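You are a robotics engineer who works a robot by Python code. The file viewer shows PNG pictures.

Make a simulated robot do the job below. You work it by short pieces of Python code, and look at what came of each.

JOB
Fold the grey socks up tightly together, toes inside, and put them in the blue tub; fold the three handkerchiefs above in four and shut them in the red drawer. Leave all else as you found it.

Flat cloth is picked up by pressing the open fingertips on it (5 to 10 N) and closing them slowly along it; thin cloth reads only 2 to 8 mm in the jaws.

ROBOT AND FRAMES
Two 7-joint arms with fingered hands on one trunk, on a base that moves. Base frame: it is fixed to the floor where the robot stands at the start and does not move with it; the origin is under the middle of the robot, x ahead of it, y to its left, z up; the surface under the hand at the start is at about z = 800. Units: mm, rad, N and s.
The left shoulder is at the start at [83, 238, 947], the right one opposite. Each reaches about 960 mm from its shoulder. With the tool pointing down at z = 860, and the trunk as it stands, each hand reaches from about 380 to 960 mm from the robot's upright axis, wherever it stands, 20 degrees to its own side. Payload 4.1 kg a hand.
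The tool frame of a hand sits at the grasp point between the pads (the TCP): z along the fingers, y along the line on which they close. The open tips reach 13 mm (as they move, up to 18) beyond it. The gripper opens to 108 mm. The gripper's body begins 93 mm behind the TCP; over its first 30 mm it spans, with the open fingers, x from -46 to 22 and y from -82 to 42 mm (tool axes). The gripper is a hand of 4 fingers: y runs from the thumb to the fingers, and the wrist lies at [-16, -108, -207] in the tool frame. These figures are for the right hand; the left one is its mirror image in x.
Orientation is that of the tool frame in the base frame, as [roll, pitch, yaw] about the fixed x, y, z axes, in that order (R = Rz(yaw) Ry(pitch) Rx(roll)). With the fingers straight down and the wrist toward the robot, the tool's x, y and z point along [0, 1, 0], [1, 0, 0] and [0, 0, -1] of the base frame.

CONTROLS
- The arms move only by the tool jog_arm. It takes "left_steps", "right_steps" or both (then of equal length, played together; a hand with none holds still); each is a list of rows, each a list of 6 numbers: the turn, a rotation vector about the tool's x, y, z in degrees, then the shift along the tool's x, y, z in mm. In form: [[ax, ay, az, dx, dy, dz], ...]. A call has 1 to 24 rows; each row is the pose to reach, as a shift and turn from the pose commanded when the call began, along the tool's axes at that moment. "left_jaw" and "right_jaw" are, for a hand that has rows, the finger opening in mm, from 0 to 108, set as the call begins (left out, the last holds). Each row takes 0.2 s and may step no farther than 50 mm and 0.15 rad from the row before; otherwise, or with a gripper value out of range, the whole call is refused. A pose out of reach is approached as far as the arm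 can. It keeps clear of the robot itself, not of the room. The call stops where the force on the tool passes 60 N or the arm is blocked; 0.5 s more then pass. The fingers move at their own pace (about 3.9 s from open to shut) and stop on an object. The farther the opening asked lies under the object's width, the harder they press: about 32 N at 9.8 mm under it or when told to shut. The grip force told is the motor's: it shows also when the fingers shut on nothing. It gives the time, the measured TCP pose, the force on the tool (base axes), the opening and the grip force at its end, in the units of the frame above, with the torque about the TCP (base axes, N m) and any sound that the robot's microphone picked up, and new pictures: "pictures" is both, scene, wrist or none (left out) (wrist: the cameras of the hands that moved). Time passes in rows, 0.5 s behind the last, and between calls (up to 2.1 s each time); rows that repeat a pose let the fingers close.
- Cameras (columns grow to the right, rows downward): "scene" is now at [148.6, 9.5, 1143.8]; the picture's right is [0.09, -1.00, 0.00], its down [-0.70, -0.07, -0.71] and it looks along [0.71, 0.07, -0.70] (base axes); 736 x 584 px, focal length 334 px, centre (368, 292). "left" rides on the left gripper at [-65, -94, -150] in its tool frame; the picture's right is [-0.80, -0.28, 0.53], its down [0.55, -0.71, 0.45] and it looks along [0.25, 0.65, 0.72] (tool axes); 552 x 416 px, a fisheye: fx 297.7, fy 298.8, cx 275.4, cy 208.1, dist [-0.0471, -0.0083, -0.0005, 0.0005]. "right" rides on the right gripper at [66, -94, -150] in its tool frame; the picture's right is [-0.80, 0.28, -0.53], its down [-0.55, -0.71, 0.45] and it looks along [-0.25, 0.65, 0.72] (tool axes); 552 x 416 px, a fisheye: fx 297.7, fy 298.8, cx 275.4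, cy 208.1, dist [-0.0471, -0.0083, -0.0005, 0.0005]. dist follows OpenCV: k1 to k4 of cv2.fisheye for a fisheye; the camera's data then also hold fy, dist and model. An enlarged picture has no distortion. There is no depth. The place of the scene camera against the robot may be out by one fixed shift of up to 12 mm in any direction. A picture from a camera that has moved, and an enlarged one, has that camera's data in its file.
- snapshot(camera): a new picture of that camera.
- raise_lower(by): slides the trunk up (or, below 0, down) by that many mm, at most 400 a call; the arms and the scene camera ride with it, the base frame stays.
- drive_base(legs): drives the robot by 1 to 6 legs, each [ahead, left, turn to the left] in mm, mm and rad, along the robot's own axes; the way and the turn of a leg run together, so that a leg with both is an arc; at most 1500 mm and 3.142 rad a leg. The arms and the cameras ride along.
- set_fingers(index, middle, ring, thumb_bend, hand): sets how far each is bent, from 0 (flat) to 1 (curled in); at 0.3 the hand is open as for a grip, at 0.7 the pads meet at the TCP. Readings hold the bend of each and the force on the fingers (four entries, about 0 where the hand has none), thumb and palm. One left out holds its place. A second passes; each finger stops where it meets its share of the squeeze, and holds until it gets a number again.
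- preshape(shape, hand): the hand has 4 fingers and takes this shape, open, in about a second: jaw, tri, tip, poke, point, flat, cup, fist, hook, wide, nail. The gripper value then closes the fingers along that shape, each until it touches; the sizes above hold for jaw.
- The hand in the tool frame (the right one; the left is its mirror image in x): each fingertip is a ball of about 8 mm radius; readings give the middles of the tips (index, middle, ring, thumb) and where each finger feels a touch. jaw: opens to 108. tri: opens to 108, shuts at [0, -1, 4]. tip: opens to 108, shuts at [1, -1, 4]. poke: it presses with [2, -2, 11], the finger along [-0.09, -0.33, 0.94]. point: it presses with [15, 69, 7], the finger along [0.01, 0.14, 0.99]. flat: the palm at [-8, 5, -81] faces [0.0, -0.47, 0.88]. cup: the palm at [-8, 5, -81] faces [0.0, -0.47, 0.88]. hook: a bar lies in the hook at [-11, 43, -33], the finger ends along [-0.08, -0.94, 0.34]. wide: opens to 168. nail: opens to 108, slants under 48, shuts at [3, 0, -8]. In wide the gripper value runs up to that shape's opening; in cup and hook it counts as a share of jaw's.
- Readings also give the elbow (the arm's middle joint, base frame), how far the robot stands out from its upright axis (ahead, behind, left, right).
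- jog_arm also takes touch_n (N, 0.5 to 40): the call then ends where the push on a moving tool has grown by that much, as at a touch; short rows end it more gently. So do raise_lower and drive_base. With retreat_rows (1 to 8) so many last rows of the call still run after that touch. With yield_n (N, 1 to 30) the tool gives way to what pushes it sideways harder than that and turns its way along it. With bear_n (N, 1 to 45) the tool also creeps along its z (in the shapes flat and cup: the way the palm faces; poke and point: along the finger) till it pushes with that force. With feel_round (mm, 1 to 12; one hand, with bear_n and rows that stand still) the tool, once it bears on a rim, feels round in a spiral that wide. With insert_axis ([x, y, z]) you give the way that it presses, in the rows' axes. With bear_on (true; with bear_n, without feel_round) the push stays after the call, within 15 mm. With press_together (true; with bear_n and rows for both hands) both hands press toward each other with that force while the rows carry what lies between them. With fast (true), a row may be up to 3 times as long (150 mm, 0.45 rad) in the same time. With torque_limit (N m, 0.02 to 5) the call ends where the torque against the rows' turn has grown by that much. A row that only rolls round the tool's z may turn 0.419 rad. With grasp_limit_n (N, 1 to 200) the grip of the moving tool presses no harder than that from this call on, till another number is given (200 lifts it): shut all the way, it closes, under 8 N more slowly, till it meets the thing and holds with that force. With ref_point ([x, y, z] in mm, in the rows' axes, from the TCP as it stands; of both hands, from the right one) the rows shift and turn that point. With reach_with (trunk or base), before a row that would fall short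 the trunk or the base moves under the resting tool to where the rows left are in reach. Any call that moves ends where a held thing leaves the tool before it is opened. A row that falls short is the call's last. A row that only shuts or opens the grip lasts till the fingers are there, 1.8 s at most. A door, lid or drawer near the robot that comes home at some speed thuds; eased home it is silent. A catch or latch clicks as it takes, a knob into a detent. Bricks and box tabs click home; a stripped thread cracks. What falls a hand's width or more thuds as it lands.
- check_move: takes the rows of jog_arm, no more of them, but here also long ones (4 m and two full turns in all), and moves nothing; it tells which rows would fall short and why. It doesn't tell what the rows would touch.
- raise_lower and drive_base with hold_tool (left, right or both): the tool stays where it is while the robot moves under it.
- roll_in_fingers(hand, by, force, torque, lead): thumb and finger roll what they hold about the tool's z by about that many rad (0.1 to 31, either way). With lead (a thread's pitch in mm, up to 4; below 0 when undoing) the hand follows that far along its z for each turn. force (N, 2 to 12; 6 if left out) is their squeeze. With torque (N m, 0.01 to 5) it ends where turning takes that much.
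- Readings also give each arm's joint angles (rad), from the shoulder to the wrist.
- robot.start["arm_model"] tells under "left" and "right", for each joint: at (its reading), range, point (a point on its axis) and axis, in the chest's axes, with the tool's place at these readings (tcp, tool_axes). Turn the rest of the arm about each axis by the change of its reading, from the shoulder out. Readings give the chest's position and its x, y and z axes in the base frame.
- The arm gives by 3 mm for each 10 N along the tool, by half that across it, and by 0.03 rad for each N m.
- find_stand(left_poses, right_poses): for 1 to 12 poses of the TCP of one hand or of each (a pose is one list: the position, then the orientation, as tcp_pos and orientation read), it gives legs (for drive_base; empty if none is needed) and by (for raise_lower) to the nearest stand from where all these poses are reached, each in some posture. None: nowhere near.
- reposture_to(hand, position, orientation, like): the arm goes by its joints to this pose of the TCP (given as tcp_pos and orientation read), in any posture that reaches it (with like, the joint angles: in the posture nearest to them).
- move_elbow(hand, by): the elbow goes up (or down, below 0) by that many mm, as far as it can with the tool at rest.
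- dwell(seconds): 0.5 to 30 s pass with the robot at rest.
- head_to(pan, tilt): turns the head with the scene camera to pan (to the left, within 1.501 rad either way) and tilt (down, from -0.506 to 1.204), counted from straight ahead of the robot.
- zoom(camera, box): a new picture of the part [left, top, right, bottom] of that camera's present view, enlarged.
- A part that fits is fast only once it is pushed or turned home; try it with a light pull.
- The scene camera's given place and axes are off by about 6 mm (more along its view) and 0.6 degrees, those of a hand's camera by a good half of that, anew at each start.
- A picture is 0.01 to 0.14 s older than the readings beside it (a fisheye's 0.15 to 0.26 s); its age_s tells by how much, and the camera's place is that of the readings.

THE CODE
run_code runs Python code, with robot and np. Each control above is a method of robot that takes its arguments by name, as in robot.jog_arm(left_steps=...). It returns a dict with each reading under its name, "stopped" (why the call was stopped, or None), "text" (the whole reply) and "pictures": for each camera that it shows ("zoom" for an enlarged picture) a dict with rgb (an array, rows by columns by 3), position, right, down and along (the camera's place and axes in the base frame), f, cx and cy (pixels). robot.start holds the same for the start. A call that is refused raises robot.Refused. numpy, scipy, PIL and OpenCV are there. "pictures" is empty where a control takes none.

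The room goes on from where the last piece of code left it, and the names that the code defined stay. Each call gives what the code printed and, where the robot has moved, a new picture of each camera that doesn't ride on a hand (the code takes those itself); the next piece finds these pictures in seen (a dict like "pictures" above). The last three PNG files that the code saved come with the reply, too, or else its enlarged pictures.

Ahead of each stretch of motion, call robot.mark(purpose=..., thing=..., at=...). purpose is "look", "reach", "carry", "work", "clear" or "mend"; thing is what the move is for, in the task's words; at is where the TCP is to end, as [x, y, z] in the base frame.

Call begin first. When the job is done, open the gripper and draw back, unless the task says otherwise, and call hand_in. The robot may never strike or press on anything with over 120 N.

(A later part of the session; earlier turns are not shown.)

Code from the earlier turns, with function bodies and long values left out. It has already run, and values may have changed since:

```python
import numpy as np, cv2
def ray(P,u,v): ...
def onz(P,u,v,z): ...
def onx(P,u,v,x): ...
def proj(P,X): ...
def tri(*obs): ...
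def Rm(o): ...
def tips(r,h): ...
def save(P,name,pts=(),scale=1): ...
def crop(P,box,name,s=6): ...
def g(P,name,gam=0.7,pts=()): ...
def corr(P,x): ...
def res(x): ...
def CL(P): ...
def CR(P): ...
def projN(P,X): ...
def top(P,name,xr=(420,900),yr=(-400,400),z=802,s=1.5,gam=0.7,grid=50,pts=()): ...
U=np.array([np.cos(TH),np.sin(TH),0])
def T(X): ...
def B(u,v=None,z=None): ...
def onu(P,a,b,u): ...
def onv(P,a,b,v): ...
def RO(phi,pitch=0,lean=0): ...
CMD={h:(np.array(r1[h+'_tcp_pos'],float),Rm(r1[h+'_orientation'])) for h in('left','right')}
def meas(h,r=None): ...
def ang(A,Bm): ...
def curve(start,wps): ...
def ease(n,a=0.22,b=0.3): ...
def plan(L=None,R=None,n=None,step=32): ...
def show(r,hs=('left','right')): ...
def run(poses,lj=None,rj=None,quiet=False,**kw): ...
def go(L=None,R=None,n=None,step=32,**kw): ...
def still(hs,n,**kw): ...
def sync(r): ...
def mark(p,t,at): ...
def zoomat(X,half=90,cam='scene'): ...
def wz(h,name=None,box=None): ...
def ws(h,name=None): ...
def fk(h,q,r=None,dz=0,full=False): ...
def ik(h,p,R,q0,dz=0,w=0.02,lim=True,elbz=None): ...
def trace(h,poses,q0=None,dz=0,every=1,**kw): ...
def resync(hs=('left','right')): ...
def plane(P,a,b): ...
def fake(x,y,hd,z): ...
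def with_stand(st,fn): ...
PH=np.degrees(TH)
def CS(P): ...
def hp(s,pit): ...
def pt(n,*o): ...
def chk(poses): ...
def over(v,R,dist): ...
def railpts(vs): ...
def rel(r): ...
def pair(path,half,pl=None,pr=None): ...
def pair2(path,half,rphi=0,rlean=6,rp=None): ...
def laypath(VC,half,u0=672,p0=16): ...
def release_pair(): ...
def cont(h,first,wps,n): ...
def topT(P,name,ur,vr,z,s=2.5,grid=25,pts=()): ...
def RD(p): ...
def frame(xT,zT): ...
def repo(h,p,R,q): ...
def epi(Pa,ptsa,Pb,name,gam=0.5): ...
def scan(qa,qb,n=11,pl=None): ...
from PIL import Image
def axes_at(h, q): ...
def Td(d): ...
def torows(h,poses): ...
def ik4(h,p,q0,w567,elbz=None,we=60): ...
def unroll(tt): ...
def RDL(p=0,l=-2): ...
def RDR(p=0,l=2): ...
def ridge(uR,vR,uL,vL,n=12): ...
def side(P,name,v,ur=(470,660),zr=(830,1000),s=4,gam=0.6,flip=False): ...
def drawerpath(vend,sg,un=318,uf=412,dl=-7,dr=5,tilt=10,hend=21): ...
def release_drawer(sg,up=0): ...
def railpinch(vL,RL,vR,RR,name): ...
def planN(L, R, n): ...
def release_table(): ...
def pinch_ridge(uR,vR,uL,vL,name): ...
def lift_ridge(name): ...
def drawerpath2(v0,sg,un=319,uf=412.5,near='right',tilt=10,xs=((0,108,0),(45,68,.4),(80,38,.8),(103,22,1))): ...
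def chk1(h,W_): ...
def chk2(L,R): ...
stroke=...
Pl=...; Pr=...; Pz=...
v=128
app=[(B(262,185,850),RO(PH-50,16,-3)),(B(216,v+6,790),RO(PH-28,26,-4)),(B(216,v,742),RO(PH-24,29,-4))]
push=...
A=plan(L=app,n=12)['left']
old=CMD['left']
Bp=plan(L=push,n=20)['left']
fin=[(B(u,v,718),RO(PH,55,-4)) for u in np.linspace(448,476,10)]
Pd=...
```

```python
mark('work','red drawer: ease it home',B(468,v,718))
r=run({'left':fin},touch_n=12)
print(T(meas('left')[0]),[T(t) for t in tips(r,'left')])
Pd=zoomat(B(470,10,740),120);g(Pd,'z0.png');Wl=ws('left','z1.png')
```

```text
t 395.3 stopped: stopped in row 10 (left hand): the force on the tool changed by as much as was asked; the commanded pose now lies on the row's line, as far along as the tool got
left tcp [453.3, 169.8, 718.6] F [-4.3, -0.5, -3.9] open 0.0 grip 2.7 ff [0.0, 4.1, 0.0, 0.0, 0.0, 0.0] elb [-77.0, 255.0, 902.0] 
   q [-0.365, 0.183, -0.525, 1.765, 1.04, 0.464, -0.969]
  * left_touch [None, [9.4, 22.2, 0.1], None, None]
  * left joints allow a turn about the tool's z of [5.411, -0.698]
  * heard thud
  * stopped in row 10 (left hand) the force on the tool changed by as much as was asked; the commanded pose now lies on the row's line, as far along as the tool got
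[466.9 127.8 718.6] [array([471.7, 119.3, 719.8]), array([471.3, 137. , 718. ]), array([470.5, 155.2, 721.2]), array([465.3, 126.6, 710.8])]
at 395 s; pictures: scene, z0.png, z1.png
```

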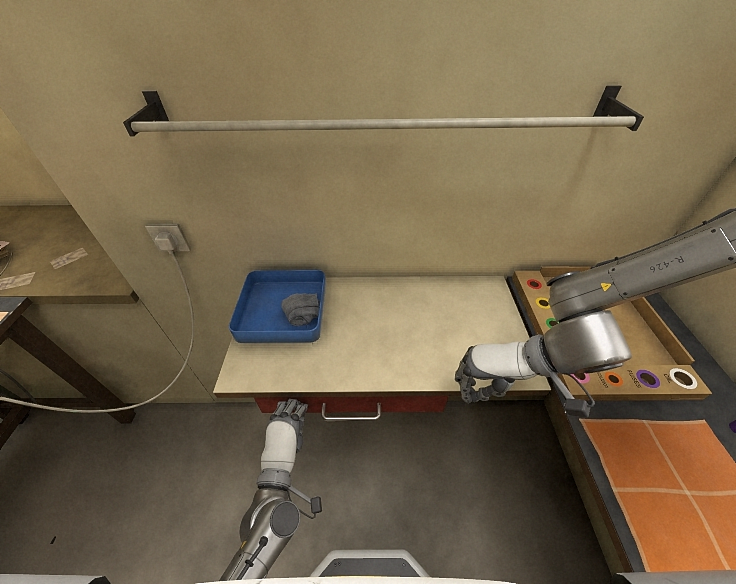

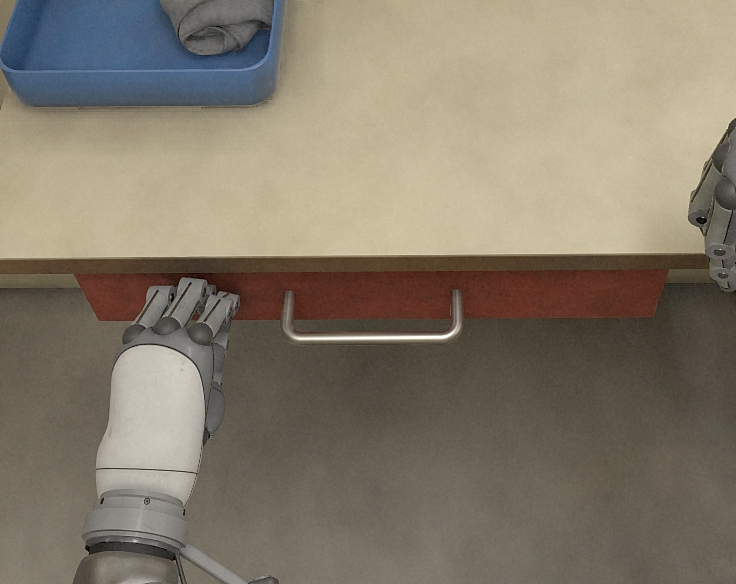

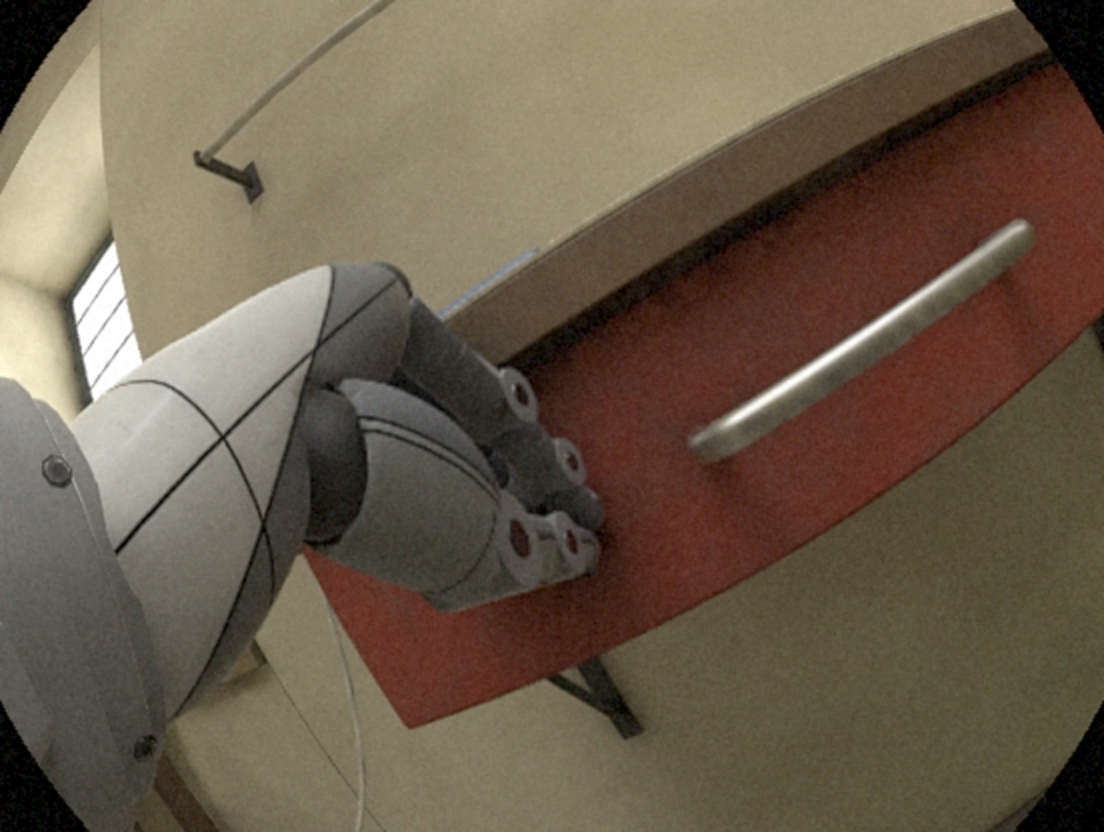

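```python
p,R=meas('left');CMD['left']=(p,CMD['left'][1]);t=T(p)
first=[(p-U*x,CMD['left'][1]) for x in(6,16)]
PL=cont('left',first,[(B(410,140,735),RO(PH-3,50,-4)),(B(365,200,830),RO(PH-12,32,-4))],11)
PR=plan(R=[(B(385,-255,925),RO(PH+62,6,2))],n=13)['right']
P={'left':PL,'right':PR}
mark('clear','red drawer',PL[-1][0])
if chk(P):
    r=run(P,lj=70,rj=70,grasp_limit_n=200);resync()
    Pd=zoomat(B(470,10,740),100);g(Pd,'z0.png');Wl=ws('left','z1.png')
    Zs=zoomat(B(680,140,830),42);g(Zs,'z2.png')
```

```text
reach ok
t 399.0 stopped: None
left tcp [346.8, 234.9, 827.8] F [-0.9, -2.4, -4.4] open 69.4 grip 0.1 ff [0.1, 0.1, 0.0, 0.1, 0.1, 0.2] elb [-176.0, 187.0, 947.0] 
   q [-0.679, 0.038, -0.145, 2.405, 0.522, -0.625, -0.471]
right tcp [405.7, -218.2, 924.7] F [1.4, -2.0, 2.2] open 68.0 grip 0.1 ff [0.0, 0.0, 0.1, 0.0, 0.0, 0.0] elb [331.0, -551.0, 1379.0] 
   q [1.635, 1.407, -2.243, 2.258, -2.447, 0.061, -2.454]
  * left joints allow a turn about the tool's z of [4.887, 0.0]
  * right joints allow a turn about the tool's z of [0.698, -0.698]
at 399 s; pictures: scene, z0.png, z1.png, z2.png
```

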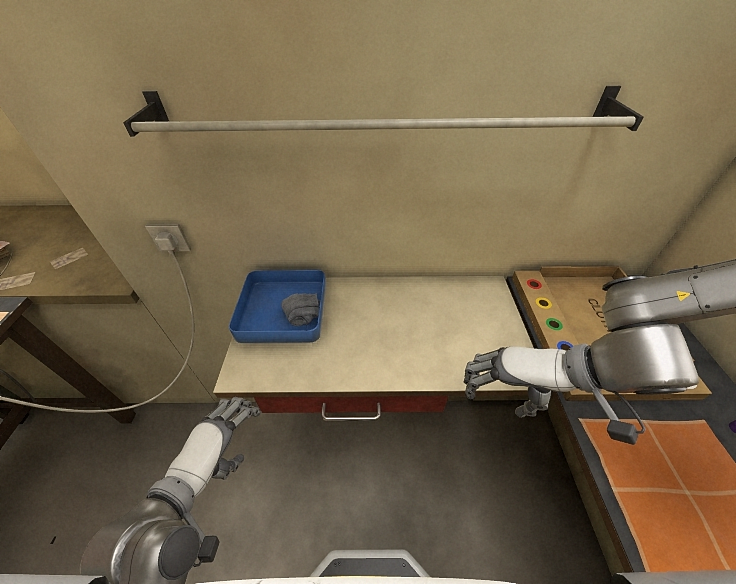

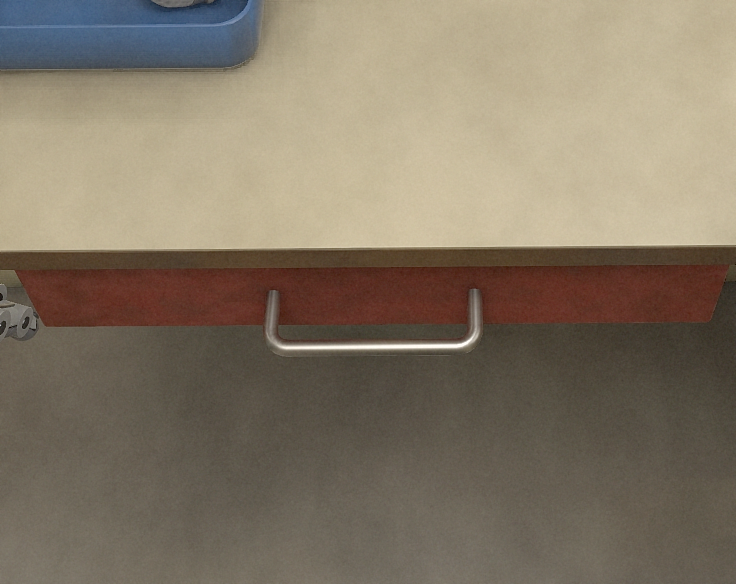

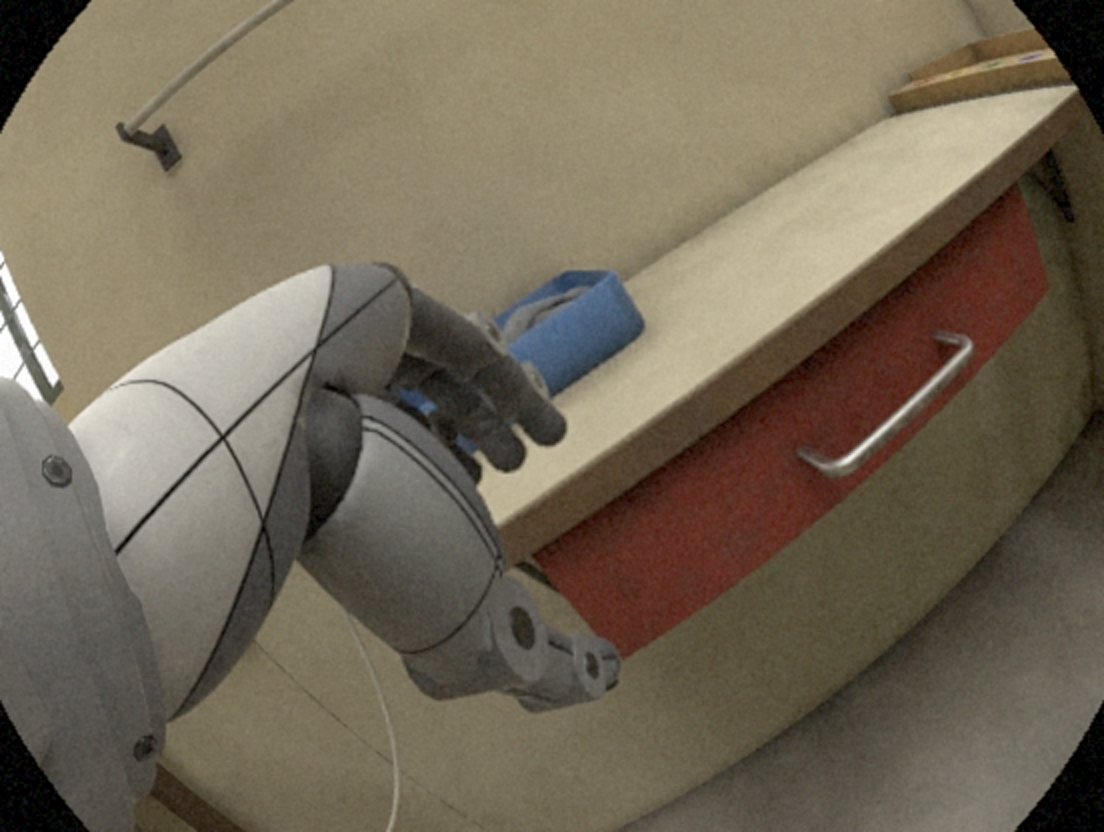

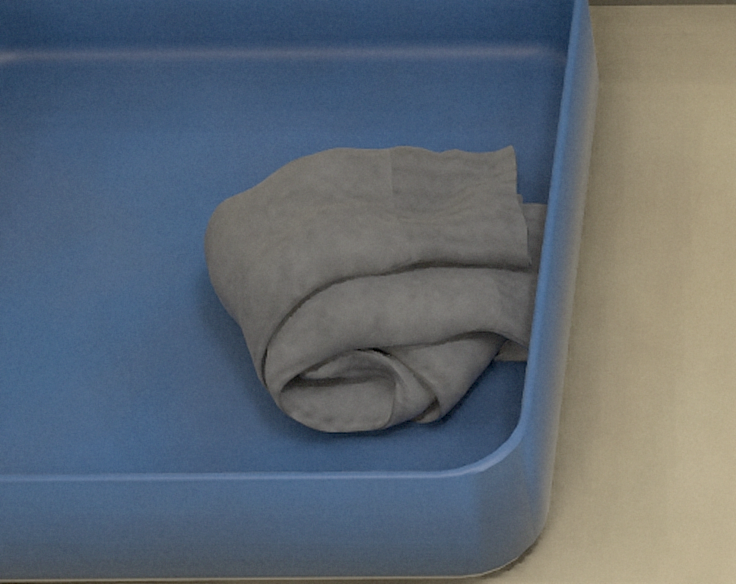

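```python
print('bar now',T(onz(Pd,375,348,721)),' closed: u=443.5')
S0=robot.start['pictures']['scene'];Image.fromarray(S0['rgb']).save('a.png')
Zr=zoomat(B(600,-600,800),150);g(Zr,'b.png')
```

```text
bar now [443.8   6.1 721. ]  closed: u=443.5
at 399 s; pictures: a.png, b.png
```

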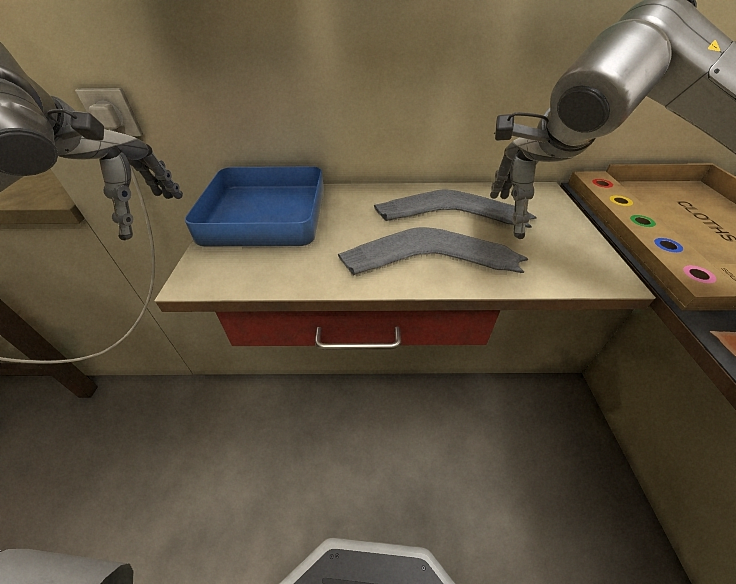

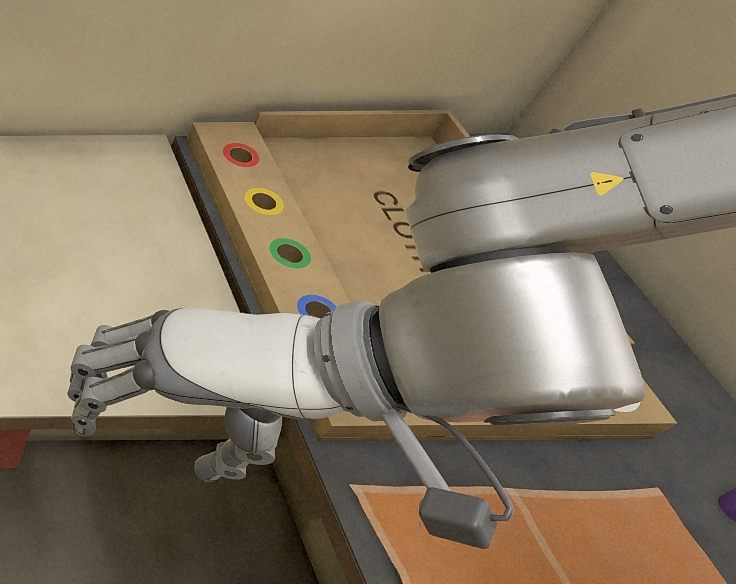

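Request:
hand_in()

```text
Handed in.
```

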